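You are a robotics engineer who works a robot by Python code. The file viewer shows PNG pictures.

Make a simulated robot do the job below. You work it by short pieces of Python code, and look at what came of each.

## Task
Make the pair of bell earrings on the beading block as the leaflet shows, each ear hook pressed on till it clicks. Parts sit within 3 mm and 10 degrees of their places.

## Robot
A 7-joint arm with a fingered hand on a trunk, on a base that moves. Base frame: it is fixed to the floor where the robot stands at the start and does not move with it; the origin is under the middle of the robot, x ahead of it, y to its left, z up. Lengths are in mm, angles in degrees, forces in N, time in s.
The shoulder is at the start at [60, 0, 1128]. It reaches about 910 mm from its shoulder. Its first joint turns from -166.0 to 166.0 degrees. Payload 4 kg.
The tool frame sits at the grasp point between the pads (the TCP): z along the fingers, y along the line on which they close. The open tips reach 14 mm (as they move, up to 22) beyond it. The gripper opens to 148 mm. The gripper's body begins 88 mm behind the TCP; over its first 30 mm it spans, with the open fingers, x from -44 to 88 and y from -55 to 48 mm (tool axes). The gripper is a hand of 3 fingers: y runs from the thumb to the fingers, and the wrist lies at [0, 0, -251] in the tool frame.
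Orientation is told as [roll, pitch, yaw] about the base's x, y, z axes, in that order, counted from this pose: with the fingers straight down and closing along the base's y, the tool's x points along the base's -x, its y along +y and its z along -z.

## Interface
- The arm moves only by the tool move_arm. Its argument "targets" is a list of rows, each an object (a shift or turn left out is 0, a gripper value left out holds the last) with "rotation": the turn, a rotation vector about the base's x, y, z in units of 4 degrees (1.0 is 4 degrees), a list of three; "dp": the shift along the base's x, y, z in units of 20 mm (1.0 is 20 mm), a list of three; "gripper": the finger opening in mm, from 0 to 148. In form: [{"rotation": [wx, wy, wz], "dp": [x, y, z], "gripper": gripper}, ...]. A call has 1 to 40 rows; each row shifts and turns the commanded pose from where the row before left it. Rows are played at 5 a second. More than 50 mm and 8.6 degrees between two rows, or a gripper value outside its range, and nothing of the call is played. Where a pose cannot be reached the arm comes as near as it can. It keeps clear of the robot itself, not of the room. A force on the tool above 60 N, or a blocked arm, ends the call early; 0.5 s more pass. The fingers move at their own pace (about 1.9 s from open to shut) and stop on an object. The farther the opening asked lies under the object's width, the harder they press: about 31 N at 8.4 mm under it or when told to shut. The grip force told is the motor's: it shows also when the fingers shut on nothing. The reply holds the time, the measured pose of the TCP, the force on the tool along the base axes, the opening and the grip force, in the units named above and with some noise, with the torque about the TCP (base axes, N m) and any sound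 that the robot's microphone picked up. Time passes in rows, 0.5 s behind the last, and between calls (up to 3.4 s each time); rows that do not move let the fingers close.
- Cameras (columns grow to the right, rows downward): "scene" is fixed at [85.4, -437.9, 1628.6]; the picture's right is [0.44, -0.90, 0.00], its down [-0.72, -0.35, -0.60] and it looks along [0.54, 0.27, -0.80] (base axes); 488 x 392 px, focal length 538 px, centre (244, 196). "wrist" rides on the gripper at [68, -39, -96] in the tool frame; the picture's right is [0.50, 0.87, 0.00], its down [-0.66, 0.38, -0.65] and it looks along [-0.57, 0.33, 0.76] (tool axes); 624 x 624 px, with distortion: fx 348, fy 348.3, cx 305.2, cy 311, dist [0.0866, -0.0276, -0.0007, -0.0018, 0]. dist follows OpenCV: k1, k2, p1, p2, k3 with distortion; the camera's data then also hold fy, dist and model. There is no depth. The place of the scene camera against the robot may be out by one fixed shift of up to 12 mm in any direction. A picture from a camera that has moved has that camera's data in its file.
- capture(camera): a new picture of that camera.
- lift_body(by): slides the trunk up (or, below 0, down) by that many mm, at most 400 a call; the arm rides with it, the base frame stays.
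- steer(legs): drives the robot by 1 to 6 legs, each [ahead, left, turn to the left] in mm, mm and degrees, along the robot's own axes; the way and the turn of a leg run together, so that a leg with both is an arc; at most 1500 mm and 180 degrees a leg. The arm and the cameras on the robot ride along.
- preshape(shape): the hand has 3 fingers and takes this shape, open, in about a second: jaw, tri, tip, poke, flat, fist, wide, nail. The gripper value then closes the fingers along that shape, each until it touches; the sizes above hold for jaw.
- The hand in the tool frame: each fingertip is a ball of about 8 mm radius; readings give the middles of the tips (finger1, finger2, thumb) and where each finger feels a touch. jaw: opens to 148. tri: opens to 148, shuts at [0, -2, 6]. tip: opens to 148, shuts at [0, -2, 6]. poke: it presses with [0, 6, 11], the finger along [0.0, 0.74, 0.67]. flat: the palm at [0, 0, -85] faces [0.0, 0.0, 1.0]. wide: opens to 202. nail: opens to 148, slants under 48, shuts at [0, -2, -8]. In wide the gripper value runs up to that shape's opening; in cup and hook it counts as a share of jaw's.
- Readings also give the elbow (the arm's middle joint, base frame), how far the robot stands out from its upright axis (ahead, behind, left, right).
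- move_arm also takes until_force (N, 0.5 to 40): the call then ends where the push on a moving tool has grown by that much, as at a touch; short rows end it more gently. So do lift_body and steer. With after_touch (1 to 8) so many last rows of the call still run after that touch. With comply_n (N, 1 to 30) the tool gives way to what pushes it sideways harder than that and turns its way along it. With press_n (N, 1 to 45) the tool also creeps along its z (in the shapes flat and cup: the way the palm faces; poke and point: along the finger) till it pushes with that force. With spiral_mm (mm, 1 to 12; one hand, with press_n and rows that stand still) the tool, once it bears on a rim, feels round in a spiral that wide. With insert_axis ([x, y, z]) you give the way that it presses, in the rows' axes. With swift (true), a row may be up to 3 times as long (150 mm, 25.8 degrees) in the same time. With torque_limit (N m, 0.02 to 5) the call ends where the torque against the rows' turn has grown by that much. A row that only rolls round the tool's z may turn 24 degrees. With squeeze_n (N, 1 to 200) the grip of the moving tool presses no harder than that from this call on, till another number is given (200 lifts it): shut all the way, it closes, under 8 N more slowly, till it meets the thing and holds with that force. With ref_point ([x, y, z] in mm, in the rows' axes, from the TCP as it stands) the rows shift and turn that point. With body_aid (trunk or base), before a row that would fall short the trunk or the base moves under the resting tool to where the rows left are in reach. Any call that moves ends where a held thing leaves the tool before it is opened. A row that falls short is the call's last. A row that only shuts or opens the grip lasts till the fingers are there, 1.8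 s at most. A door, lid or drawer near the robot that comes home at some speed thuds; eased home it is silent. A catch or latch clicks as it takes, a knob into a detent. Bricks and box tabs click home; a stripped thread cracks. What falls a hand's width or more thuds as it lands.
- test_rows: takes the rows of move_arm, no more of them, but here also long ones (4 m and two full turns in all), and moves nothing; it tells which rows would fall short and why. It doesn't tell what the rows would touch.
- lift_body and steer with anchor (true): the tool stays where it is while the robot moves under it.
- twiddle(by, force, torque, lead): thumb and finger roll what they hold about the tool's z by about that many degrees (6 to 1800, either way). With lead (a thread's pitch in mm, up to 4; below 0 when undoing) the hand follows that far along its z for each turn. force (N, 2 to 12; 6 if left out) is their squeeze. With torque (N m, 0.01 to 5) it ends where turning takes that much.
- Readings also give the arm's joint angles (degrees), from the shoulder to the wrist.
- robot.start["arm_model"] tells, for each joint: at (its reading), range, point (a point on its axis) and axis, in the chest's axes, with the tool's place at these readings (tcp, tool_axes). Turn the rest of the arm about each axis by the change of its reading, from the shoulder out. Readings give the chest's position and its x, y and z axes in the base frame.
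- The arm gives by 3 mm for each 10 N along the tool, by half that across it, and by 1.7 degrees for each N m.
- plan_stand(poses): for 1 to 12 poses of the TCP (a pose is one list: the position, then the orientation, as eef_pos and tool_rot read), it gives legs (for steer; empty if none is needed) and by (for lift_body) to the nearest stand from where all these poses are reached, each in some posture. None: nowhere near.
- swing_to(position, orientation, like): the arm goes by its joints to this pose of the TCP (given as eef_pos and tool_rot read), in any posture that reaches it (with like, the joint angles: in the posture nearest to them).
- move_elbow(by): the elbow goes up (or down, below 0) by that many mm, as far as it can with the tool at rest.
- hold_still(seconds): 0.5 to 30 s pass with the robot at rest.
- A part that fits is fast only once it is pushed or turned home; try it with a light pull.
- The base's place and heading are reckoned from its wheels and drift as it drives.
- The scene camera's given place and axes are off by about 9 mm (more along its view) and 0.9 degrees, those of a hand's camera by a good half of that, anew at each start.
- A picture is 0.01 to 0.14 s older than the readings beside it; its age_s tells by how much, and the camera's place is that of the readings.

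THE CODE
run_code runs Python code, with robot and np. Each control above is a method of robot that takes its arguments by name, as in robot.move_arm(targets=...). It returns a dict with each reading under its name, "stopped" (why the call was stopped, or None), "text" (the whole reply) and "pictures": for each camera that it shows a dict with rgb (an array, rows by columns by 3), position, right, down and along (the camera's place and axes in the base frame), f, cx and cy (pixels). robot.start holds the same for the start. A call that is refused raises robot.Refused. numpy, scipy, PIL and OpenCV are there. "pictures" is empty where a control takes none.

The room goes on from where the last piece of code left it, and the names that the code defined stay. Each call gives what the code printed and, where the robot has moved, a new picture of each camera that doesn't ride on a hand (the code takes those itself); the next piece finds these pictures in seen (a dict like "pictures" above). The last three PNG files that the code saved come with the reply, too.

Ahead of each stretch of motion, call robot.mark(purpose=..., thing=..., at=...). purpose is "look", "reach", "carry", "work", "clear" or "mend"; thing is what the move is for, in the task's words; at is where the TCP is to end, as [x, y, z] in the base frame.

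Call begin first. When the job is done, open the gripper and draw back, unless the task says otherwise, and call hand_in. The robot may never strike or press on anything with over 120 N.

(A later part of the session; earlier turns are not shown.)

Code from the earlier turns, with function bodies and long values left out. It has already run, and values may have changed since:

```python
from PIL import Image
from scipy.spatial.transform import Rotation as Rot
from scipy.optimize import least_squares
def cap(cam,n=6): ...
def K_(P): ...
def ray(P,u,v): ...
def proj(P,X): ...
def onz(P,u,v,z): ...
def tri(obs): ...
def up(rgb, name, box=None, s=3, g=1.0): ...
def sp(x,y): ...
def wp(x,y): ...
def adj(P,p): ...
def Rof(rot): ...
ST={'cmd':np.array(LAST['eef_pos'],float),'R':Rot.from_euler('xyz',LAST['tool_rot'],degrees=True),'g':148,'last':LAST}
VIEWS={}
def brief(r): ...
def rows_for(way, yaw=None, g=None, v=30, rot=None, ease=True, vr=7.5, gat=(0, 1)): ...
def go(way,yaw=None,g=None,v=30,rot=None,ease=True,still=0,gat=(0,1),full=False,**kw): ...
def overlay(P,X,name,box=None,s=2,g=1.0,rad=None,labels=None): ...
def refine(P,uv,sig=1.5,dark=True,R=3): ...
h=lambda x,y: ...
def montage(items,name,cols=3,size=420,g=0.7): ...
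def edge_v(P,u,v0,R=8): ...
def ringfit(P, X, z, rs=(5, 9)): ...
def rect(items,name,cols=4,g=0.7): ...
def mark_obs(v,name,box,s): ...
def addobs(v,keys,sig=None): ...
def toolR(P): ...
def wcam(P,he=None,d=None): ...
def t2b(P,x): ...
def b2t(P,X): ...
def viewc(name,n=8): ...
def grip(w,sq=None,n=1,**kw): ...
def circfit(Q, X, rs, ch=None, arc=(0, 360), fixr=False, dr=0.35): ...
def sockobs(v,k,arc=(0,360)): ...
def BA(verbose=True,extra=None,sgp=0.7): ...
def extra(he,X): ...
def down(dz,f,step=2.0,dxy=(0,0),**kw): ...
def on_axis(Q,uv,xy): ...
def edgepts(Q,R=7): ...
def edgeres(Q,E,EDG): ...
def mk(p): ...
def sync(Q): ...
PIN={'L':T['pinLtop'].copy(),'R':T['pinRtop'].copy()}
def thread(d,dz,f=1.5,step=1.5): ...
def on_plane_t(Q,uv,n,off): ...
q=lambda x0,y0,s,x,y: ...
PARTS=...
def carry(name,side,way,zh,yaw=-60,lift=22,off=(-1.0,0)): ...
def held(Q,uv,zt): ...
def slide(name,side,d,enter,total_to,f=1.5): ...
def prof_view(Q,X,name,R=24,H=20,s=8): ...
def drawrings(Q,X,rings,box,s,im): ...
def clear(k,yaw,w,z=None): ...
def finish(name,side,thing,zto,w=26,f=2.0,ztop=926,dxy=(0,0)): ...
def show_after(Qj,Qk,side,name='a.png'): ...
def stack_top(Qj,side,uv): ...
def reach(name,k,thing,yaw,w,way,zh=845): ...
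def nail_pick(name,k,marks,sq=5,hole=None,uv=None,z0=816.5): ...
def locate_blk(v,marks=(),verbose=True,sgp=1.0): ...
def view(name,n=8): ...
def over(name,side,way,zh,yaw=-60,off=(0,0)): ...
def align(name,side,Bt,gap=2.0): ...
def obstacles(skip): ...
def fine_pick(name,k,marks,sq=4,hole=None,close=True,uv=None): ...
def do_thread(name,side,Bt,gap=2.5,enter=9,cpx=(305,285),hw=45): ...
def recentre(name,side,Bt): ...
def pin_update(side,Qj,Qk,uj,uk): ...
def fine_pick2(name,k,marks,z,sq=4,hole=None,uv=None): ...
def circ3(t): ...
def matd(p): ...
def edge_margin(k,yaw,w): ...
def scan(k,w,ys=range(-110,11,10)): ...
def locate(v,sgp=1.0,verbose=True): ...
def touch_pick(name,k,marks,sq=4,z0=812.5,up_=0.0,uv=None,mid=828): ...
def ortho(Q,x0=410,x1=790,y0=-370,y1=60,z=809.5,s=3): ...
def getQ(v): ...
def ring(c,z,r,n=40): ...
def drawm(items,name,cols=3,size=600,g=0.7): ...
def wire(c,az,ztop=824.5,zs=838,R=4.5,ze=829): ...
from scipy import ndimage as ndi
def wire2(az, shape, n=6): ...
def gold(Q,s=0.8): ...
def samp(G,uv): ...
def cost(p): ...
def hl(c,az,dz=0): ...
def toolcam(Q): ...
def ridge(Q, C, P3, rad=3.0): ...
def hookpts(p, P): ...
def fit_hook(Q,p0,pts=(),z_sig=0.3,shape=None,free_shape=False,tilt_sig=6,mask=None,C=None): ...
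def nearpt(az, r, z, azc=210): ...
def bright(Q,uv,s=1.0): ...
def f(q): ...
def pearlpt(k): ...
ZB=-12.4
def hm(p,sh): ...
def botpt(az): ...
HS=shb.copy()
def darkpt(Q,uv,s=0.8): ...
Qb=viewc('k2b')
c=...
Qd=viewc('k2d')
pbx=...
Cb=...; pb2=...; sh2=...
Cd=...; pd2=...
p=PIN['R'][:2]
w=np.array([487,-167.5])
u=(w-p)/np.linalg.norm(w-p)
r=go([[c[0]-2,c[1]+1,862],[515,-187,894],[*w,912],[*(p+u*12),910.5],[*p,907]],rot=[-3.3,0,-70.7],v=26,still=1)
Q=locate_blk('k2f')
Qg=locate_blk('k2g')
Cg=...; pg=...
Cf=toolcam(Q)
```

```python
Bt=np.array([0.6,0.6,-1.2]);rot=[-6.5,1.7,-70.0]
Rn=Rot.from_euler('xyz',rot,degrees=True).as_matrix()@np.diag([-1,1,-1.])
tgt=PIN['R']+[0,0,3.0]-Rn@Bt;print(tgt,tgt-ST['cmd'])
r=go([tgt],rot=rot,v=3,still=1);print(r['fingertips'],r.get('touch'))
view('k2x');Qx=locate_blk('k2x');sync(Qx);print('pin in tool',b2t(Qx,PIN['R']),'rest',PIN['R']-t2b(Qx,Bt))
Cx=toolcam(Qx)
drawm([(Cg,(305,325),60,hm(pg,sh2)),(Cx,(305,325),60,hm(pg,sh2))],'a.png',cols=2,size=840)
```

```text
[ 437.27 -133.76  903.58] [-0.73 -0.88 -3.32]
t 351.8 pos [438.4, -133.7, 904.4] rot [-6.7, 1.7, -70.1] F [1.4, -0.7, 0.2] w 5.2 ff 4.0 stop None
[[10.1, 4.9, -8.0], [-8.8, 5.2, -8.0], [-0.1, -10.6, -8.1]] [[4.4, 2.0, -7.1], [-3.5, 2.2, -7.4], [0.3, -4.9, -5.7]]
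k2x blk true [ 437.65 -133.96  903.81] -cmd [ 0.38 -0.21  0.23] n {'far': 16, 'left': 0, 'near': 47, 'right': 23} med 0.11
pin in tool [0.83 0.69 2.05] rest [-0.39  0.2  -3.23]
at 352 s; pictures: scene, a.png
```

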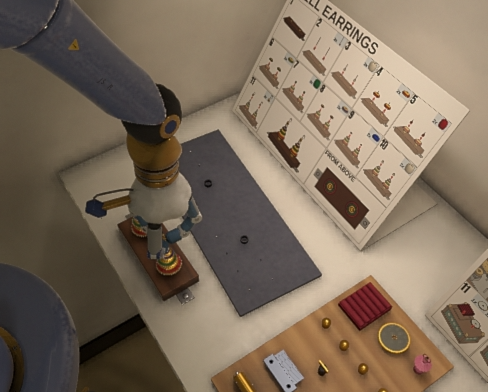

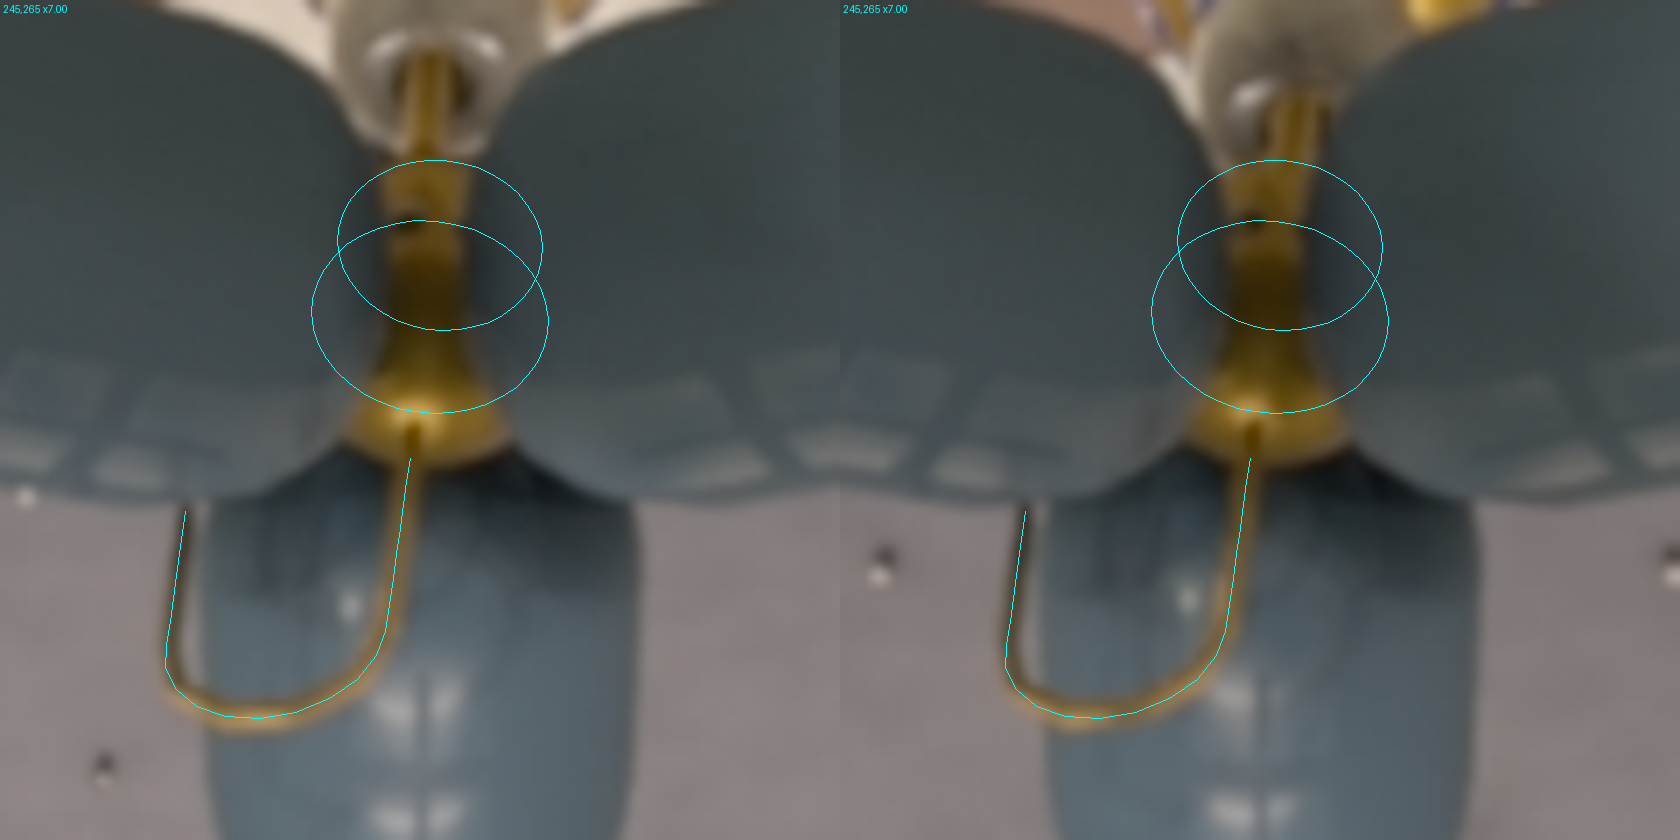

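```python
d=PIN['R']-t2b(Qx,Bt)
r=thread(d[:2]*0.6,11.0,2.0,1.25);print([l for l in r['text'].split('\n') if l.startswith(('heard','stopped'))])
view('k2h');VIEWS['k2h'].pop('cmd');Qh=locate_blk('k2h');print('pin in tool',b2t(Qh,PIN['R']),ST['cmd'])
Ch=toolcam(Qh)
drawm([(Ch,(305,320),65,hm(pg,sh2)),(Ch,(305,275),110,[])],'a.png',cols=2,size=840)
```

```text
t 354.2 pos [437.1, -134.1, 893.9] rot [-6.7, 1.7, -70.1] F [-0.4, 0.0, 0.5] w 6.0 ff 4.9 stop stopped in row 9: the force on the tool chang [[10.0, 4.2, -9.2], [-8.8, 5.2, -8.0], [-0.1, -10.6, -8.1]] [[4.9, 2.0, -7.6], [-3.5, 2.4, -7.4], [0.8, -5.5, -6.3]] ['heard: snap']
['heard: snap', "stopped in row 9: the force on the tool changed by as much as was asked; the commanded pose now lies on the row's line, as far along as the tool got"]
k2h blk true [ 436.79 -133.8   893.91] -cmd None n {'far': 12, 'left': 0, 'near': 46, 'right': 19} med 0.09
pin in tool [ 0.67  0.27 -7.88] [ 437.42 -133.84  893.9 ]
at 354 s; pictures: scene, a.png
```

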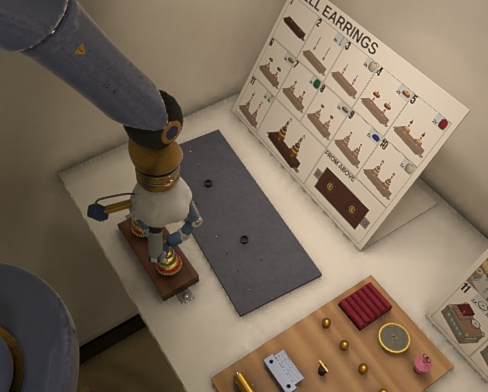

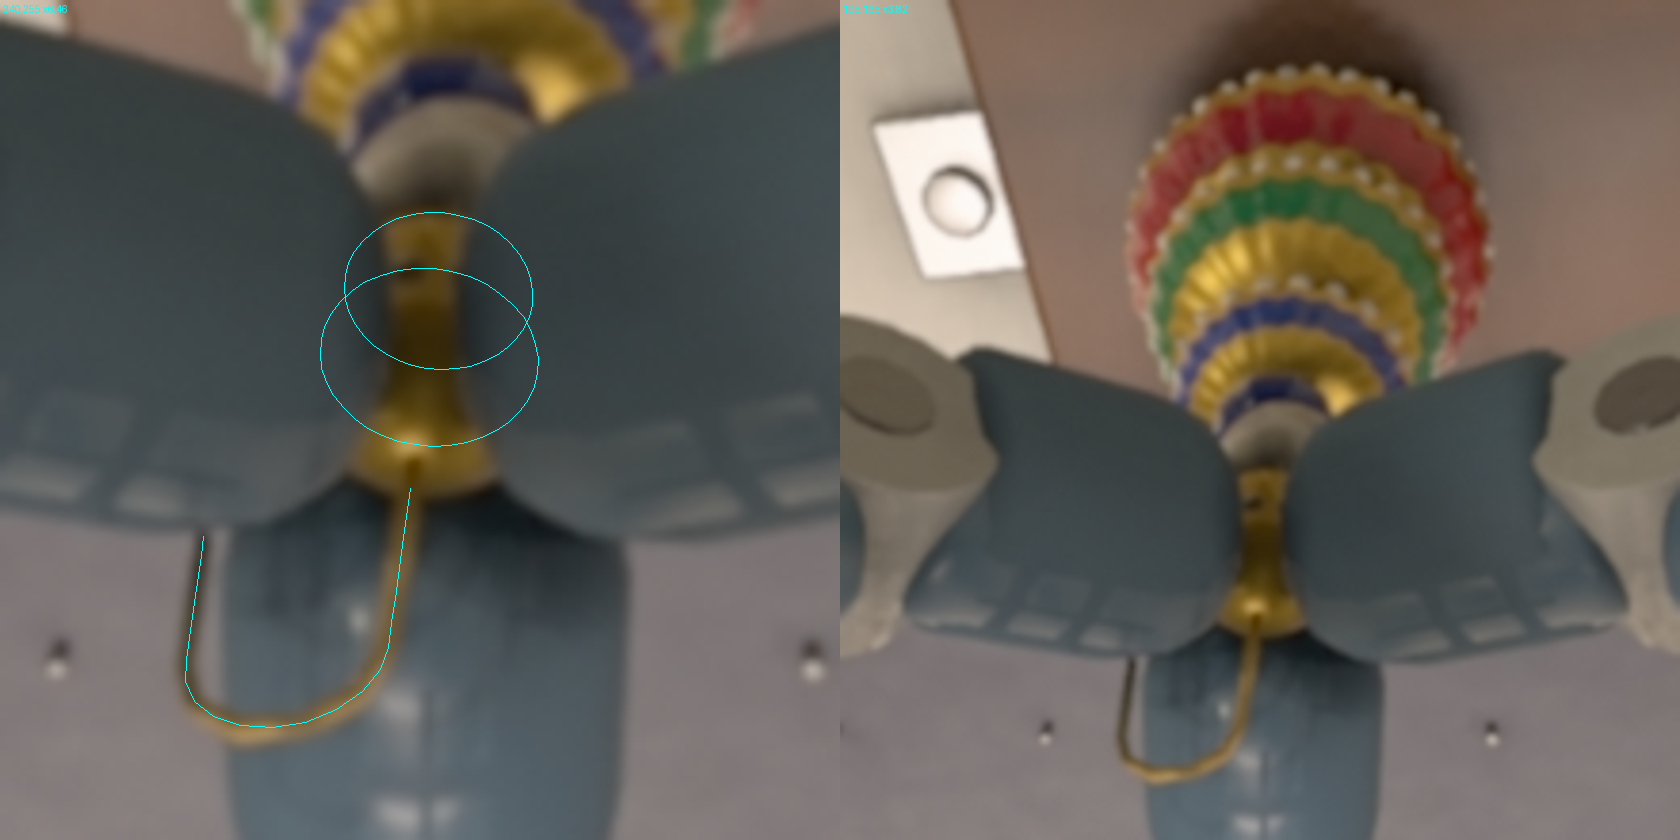

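```python
robot.mark(purpose='work',thing='ear hook',at=[float(PIN['R'][0]),float(PIN['R'][1]),894])
rows=[{'dp':[0,0,0.85/20]} for _ in range(3)]
r=robot.move_arm(targets=rows,until_force=3.5);ST['last']=r
ST['cmd']=ST['cmd']+[0,0,2.55]
print(brief(r),[l for l in r['text'].split('\n') if l.startswith(('heard','stopped','touch'))])
view('k2q');VIEWS['k2q'].pop('cmd');Qq=locate_blk('k2q');print('pin in tool',b2t(Qq,PIN['R']),ST['cmd'])
montage([(Qh,(305,260),100),(Qq,(305,260),100)],'a.png',cols=2,size=800)
import cv2
def shift(A,B,box):
    x0,y0,x1,y1=box;a=A['rgb'][y0:y1,x0:x1].astype(np.float32).mean(2);b=B['rgb'].astype(np.float32).mean(2)
    yy,xx=np.mgrid[y0:y1,x0:x1]
    o=least_squares(lambda s:(s[2]*ndi.map_coordinates(b,[yy+s[1],xx+s[0]],order=3)-a).ravel(),[0,-0.5,1]);return np.round(o.x[:2],2)
for nm,box,X in(('red',(290,180,345,200),[*PIN['R'][:2],840]),('blue',(290,235,335,255),[*PIN['R'][:2],872]),('pearl',(298,262,320,284),[*PIN['R'][:2],886]),('wire',(265,345,305,375),[*PIN['R'][:2],920])):
    print(nm,'moved',shift(Qh,Qq,box),'if it stayed',np.round(proj(Qq,X)[0]-proj(Qh,X)[0],2))
```

```text
t 355.2 pos [438.4, -135.3, 896.8] rot [-6.7, 1.7, -70.1] F [0.7, 1.1, -0.1] w 6.0 ff 4.6 stop None ['touch: [[5.0, 2.5, -6.7], [-3.8, 2.1, -6.8], [-0.1, -5.9, -6.4]]']
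k2q blk true [ 436.85 -133.83  896.09] -cmd None n {'far': 12, 'left': 0, 'near': 45, 'right': 19} med 0.11
pin in tool [ 0.66  0.49 -5.71] [ 437.42 -133.84  896.45]
red moved [ 0.13 -0.18] if it stayed [ 0.25 -2.23]
blue moved [ 0.07 -0.35] if it stayed [ 0.36 -3.01]
pearl moved [ 0.1  -0.26] if it stayed [ 0.43 -3.52]
wire moved [ 0.09 -0.46] if it stayed [ 0.73 -5.7 ]
at 355 s; pictures: scene, a.png
```

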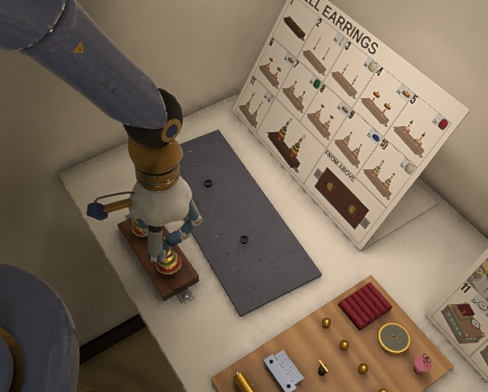

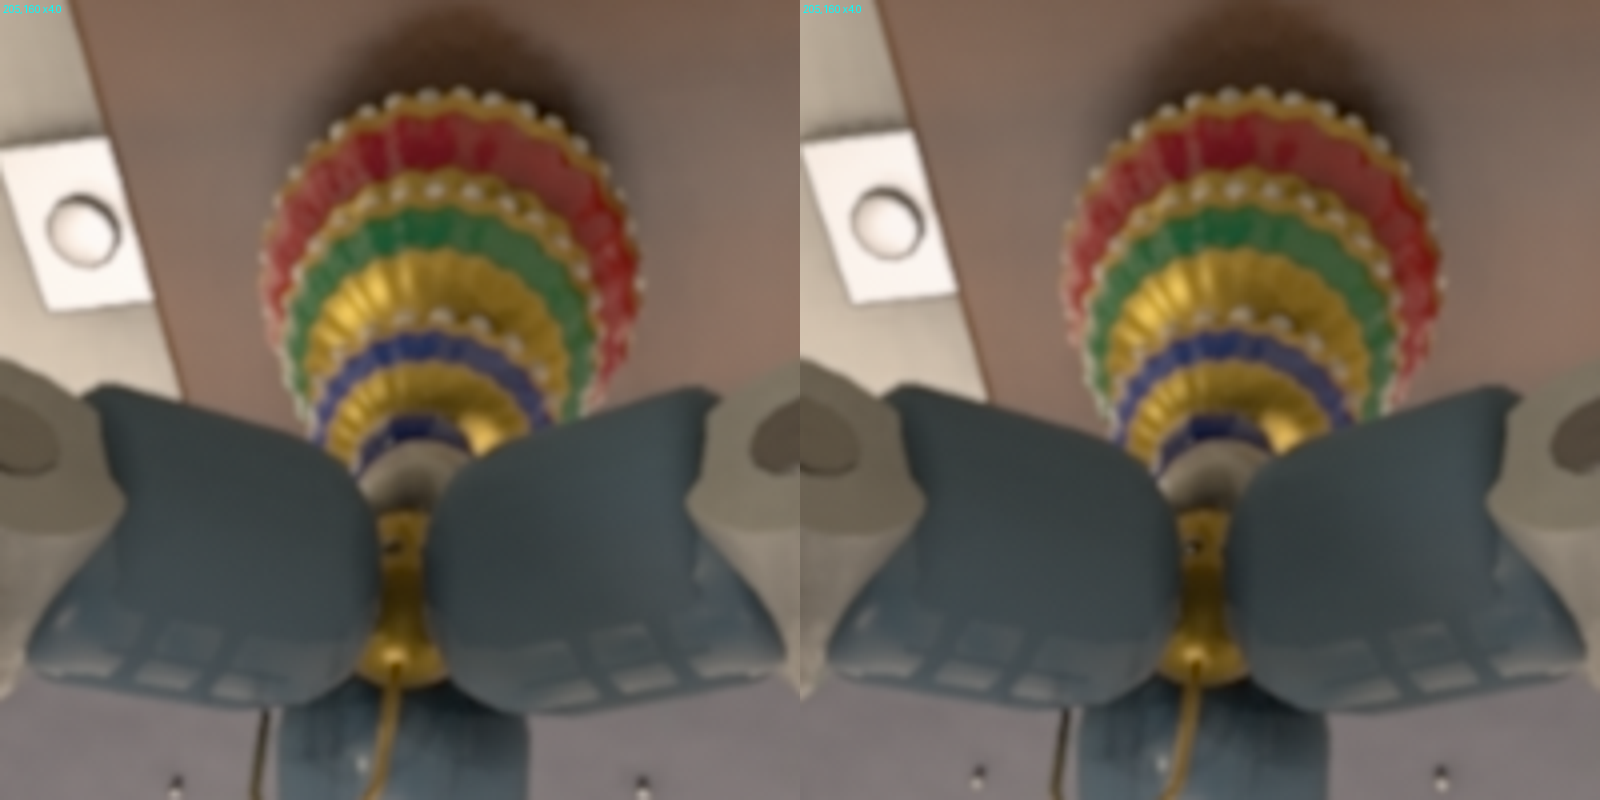

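```python
r=down(3.0,1.8,1.0)
view('k2r');VIEWS['k2r'].pop('cmd');Qr=locate_blk('k2r')
robot.mark(purpose='clear',thing='ear hook',at=[float(PIN['R'][0]),float(PIN['R'][1]),940])
r=grip(26)
view('k2j');VIEWS['k2j'].pop('cmd');Qj=locate_blk('k2j');sync(Qj)
montage([(Qr,(305,300),100),(Qj,(305,300),100)],'a.png',cols=2,size=800)
```

```text
t 356.2 pos [438.1, -132.9, 893.7] rot [-6.7, 1.7, -70.1] F [0.6, 0.2, 0.7] w 6.0 ff 4.2 stop None
['fingertips: [[9.7, 4.7, -8.5], [-8.8, 5.2, -8.0], [-0.1, -10.6, -8.1]]', 'touch: [[5.1, 2.1, -7.2], [-4.0, 1.6, -7.7], [1.2, -4.8, -5.9]]']
k2r blk true [ 436.95 -133.73  893.78] -cmd None n {'far': 12, 'left': 0, 'near': 47, 'right': 19} med 0.09
t 357.6 pos [438.0, -132.8, 893.4] rot [-6.7, 1.7, -70.1] F [-0.5, 0.5, 0.0] w 24.5 ff 0.0 stop None [[17.9, 9.6, -7.9], [-17.6, 10.2, -6.9], [0.8, -20.6, -7.0]] []
k2j blk true [ 436.91 -133.45  893.89] -cmd None n {'far': 8, 'left': 0, 'near': 46, 'right': 18} med 0.10
at 358 s; pictures: scene, a.png
```

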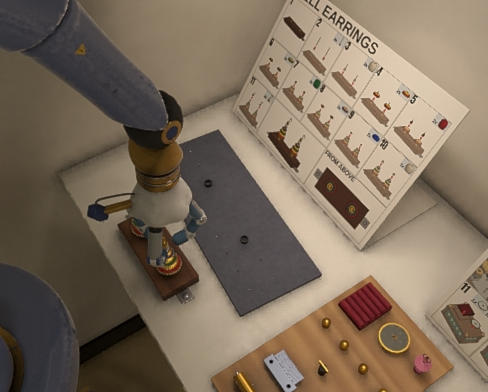

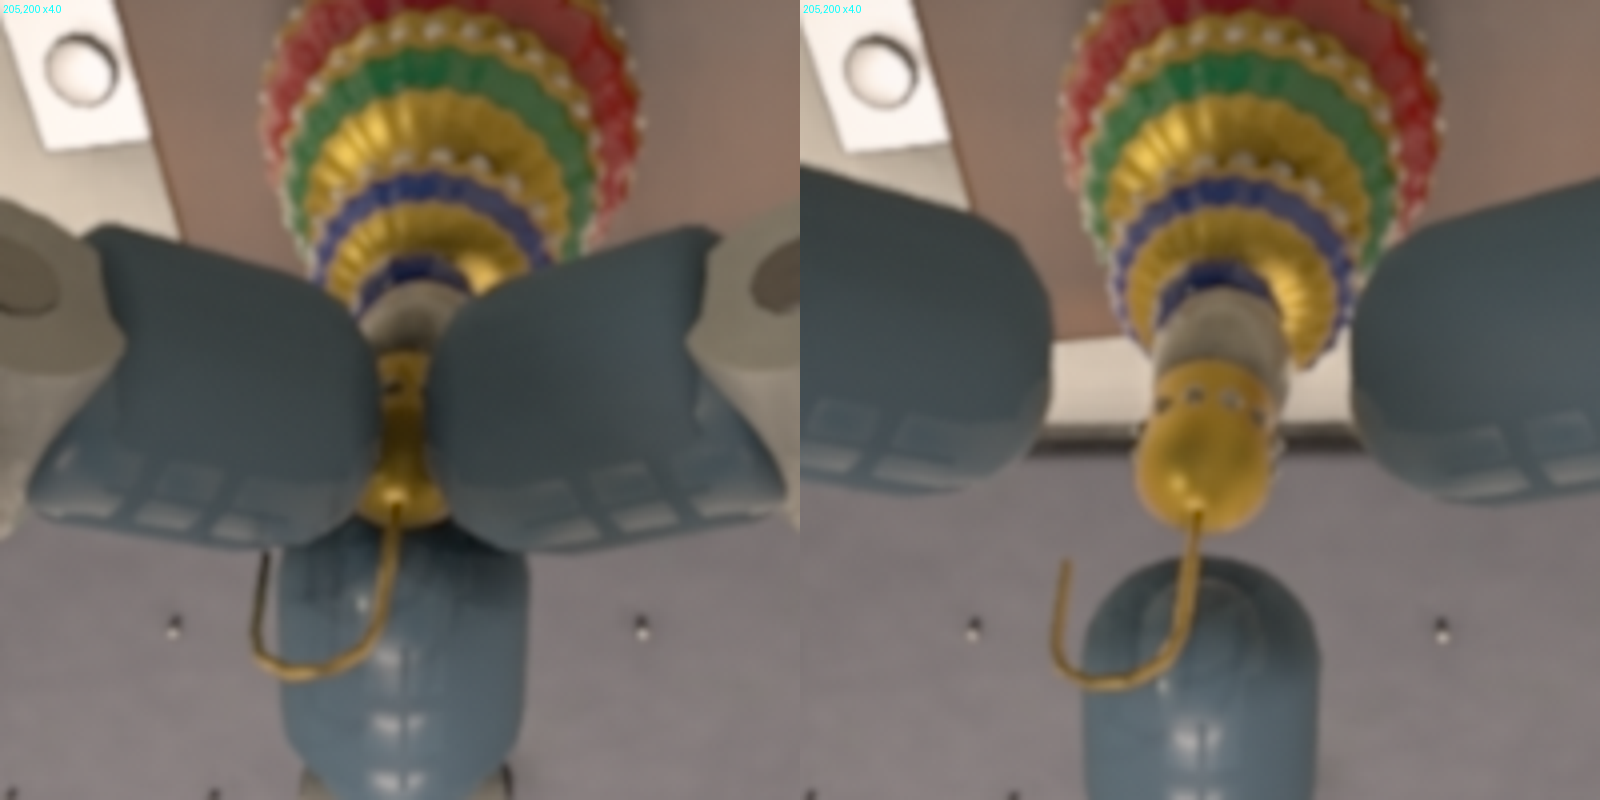

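```python
pp=[np.array([205+(u-800)/4-.5,200+v/4-.5]) for u,v in[(1163,404),(1195,396),(1231,400),(1258,414)]]
pts=[(pearlpt(k+2),pp[k],(0,1),0.4) for k in range(4)]
for sh in(HS,sh2):
    pj2,_,_=fit_hook(Qj,[*PIN['R'][:2],908,0,0,-120],pts=pts,shape=sh,z_sig=0.7,C=Qj)
    print('bottom',hookpts(pj2,np.array([[0,0,ZB]])),PIN['R'])
drawm([(Qj,(305,330),65,hm(pj2,sh2))],'a.png',cols=1,size=780)
```

```text
pose [ 437.76 -132.74  908.24    2.17    1.9  -120.36] sd [0.22 0.25 0.4  0.53 0.49 0.82] shape [12.48  4.25  8.84  4.5 ] rms 0.84 24
bottom [[ 437.35 -132.27  895.86]] [ 437.77 -132.97  901.72]
pose [ 437.95 -132.87  907.72    0.98    0.44 -119.45] sd [0.23 0.26 0.4  0.49 0.47 0.76] shape [13.22  4.22  9.08  4.5 ] rms 0.7 24
bottom [[ 437.86 -132.66  895.33]] [ 437.77 -132.97  901.72]
at 358 s; pictures: a.png
```

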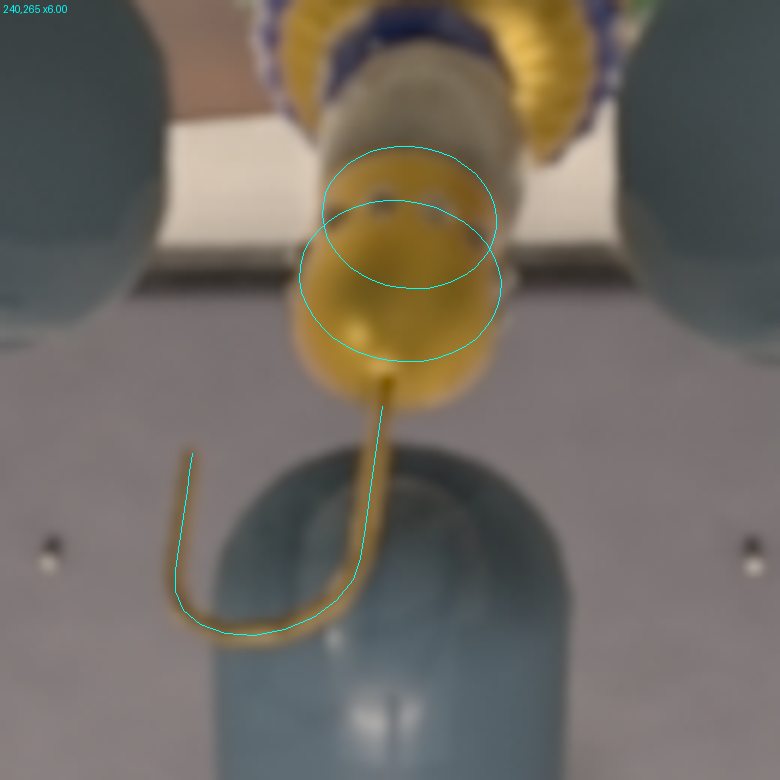

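```python
robot.mark(purpose='clear',thing='bell earrings',at=[490.0,-110.0,1010.0])
rows1,p1,R1=rows_for([[PIN['R'][0],PIN['R'][1],942]],rot=[0,0,-70],v=13,ease=False)
ST['cmd'],ST['R']=p1,R1
rows2,p2,R2=rows_for([[445,-130,970],[490,-110,1010]],yaw=-60,g=60,v=22)
r=robot.move_arm(targets=rows1+rows2+[{'dp':[0,0,0]}],squeeze_n=200);ST['last']=r;ST['cmd'],ST['R']=p2,R2
print(brief(r),[l for l in r['text'].split('\n') if l.startswith(('heard','stopped','touch'))])
view('end');Qe=locate_blk('end')
L=[]
for s in 'LR':
    p=np.array([*PIN[s][:2],907.7,0,0,-120.3]);L+=[hookpts(p,wire2(0,sh2))]
drawm([(Qe,(312,312),312,[]),(Qe,np.array([*PIN['R'][:2],885]),50,L),(Qe,np.array([*PIN['L'][:2],885]),50,L)],'a.png',cols=3,size=640)
S=robot.capture(camera='scene')['pictures']['scene']
Image.fromarray(S['rgb']).crop((100,170,230,320)).resize((910,1050),Image.BICUBIC).save('b.png')
```

```text
t 360.2 pos [490.9, -111.3, 1010.1] rot [-0.1, -0.3, -60.1] F [0.3, 0.4, 0.7] w 59.1 ff 0.0 stop None []
end blk true [ 489.95 -110.87 1010.29] -cmd [-0.05 -0.87  0.29] n {'far': 67, 'left': 23, 'near': 0, 'right': 22} med 0.08
at 360 s; pictures: scene, a.png, b.png
```

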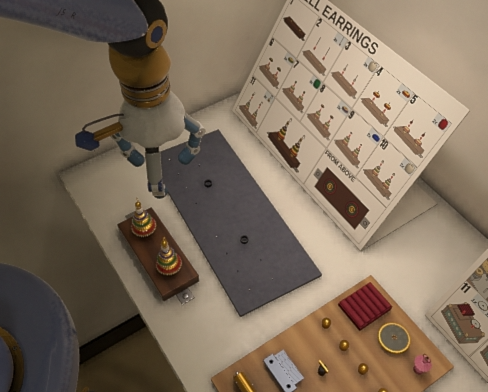

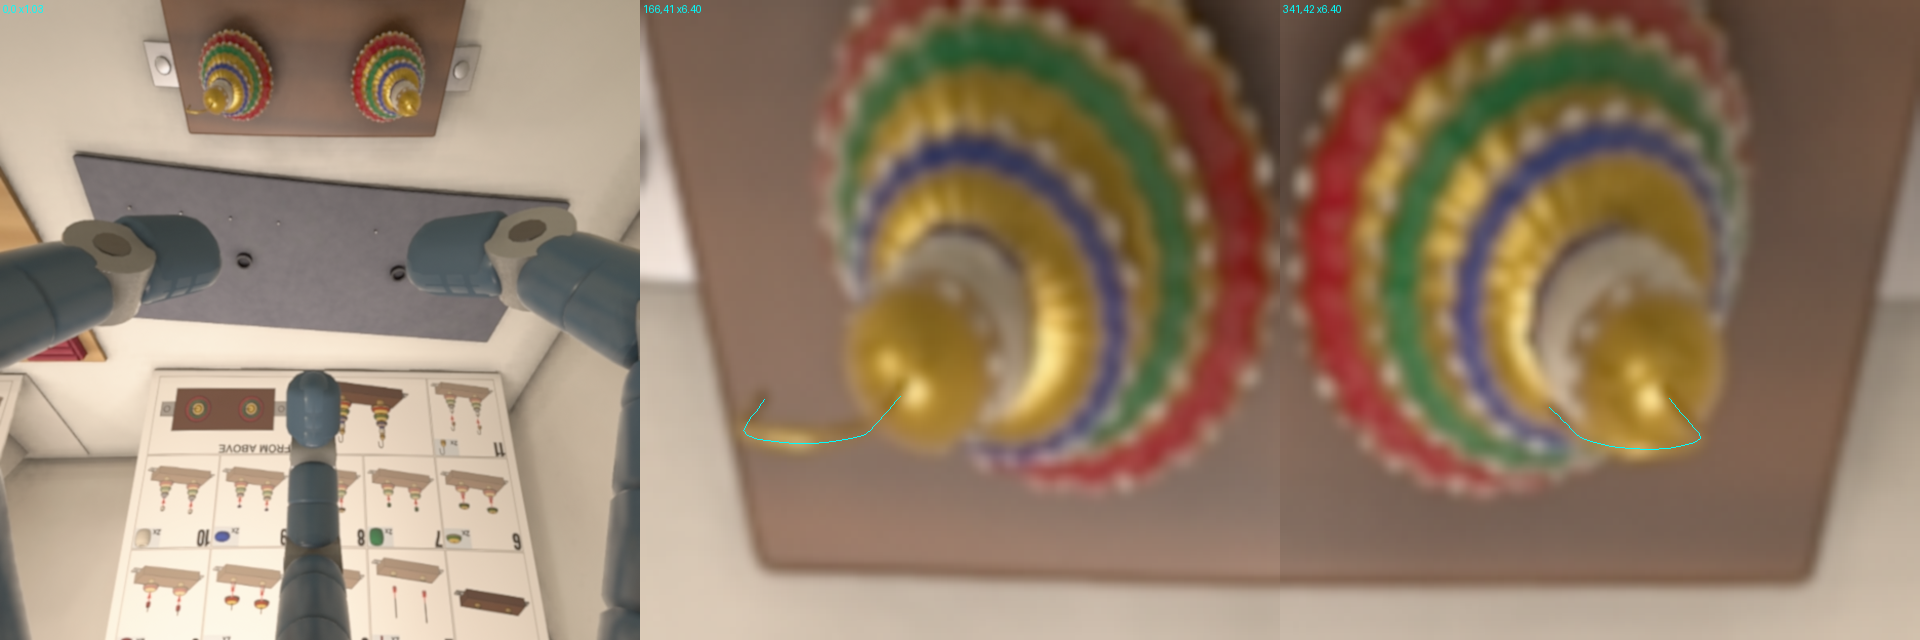

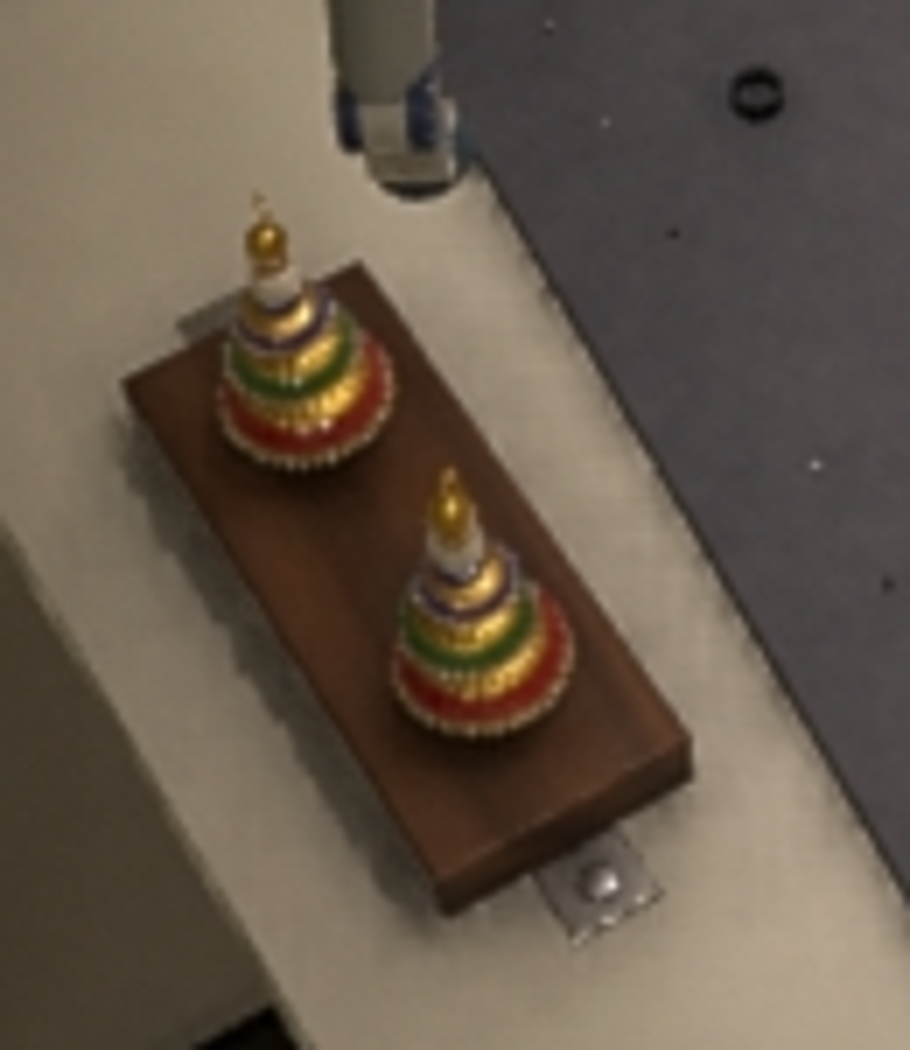

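```python
S0=robot.start['pictures']['scene']['rgb']
M=Image.new('RGB',(976*2,784));M.paste(Image.fromarray(S0).resize((976,784),Image.BICUBIC),(0,0));M.paste(Image.fromarray(S['rgb']).resize((976,784),Image.BICUBIC),(976,0));M.save('b.png')
Qk=locate_blk('k1k',verbose=False)
pk,_,_=fit_hook(Qk,[*PIN['L'][:2],907.7,0,0,-120],shape=sh2,z_sig=0.4,tilt_sig=1.0,C=Qk)
montage([(Qe,np.array([*PIN['R'][:2],915]),30),(Qe,np.array([*PIN['L'][:2],915]),30)],'a.png',cols=2,size=660,g=1.0)
```

```text
pose [ 482.59  -55.01  907.6     0.05    0.52 -119.85] sd [0.39 0.26 0.37 0.74 0.99 1.65] shape [13.22  4.22  9.08  4.5 ] rms 0.47 23
at 360 s; pictures: b.png, a.png
```

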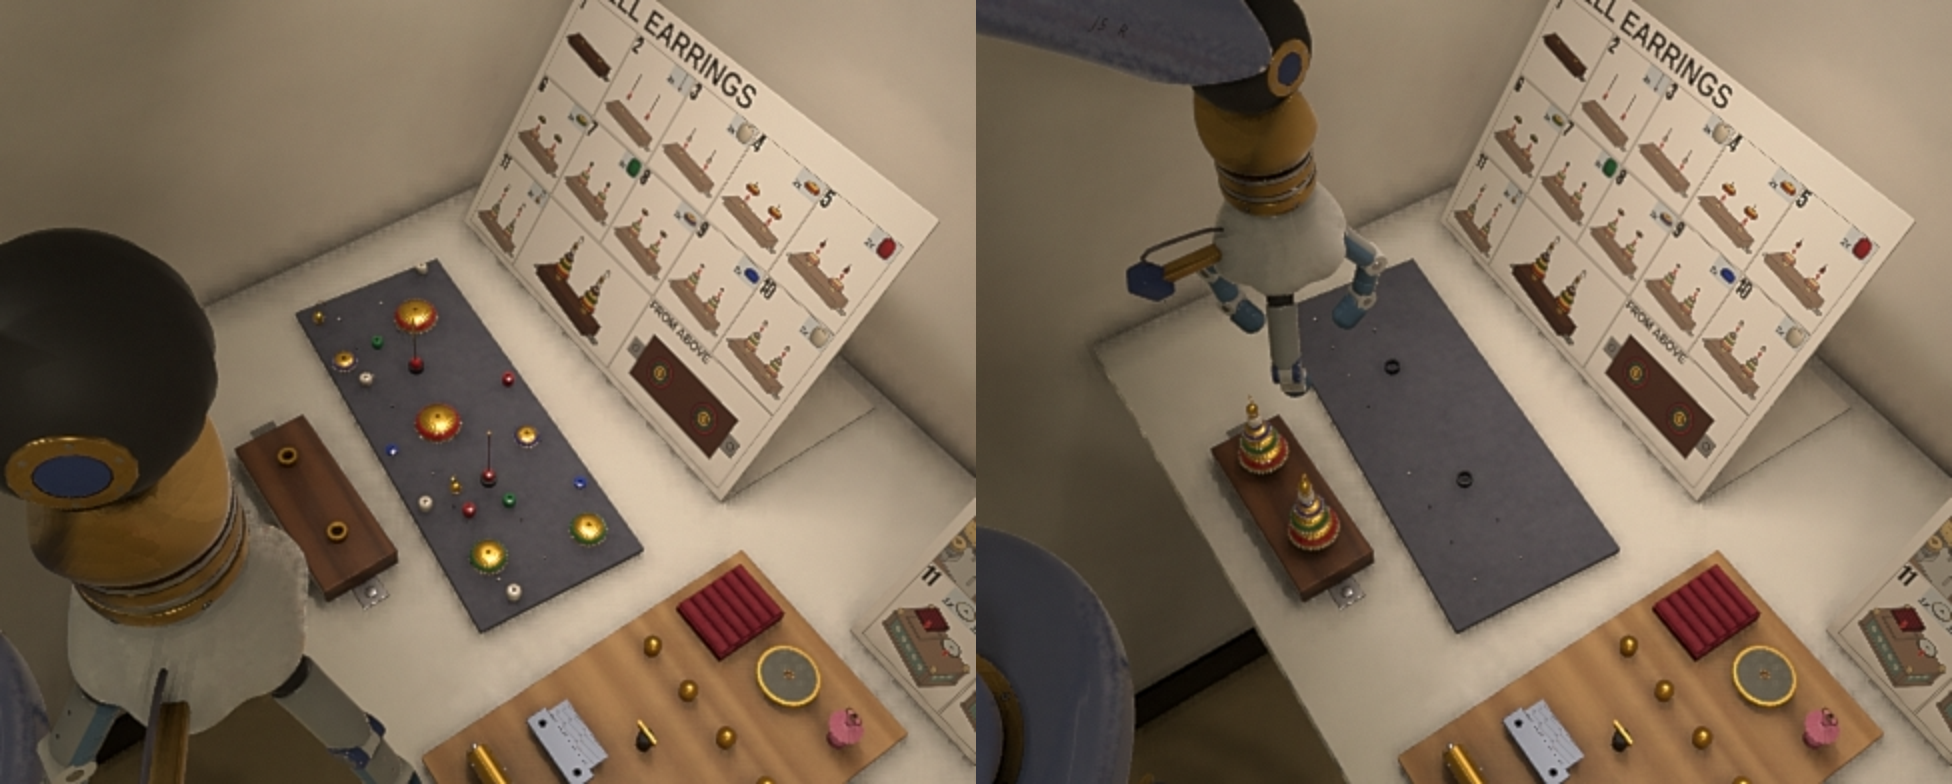

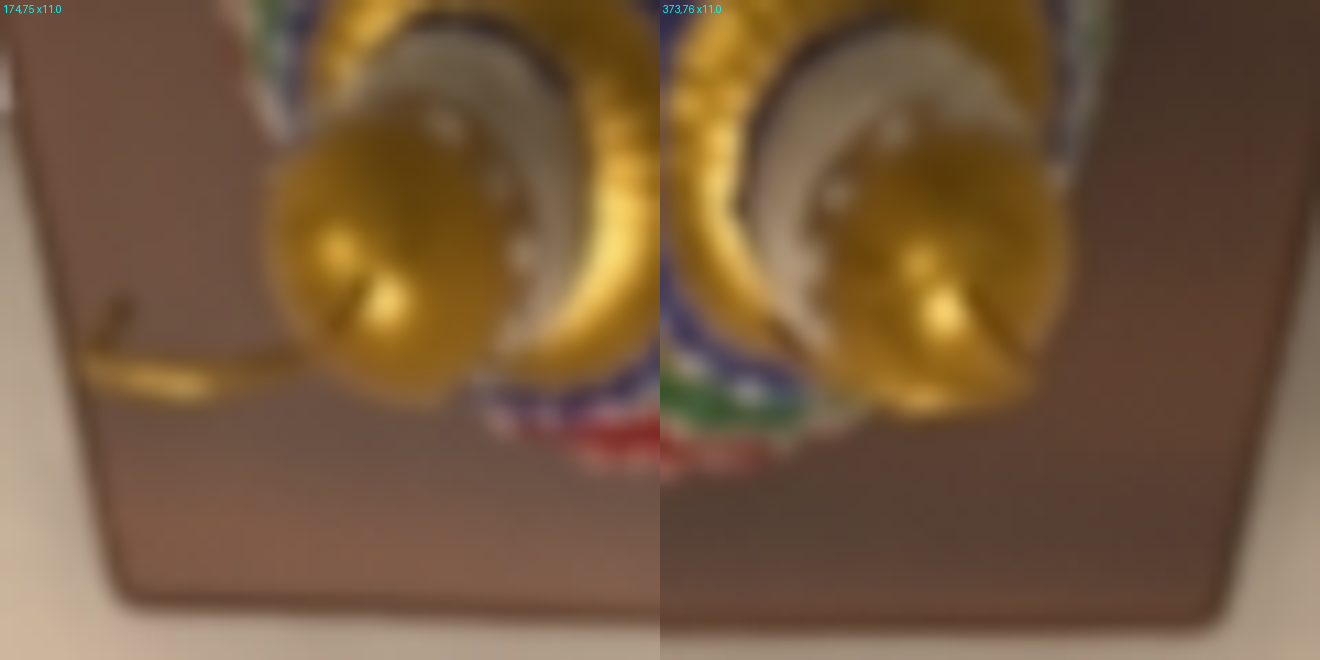

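Request:
hand_in()

```text
Handed in.
```

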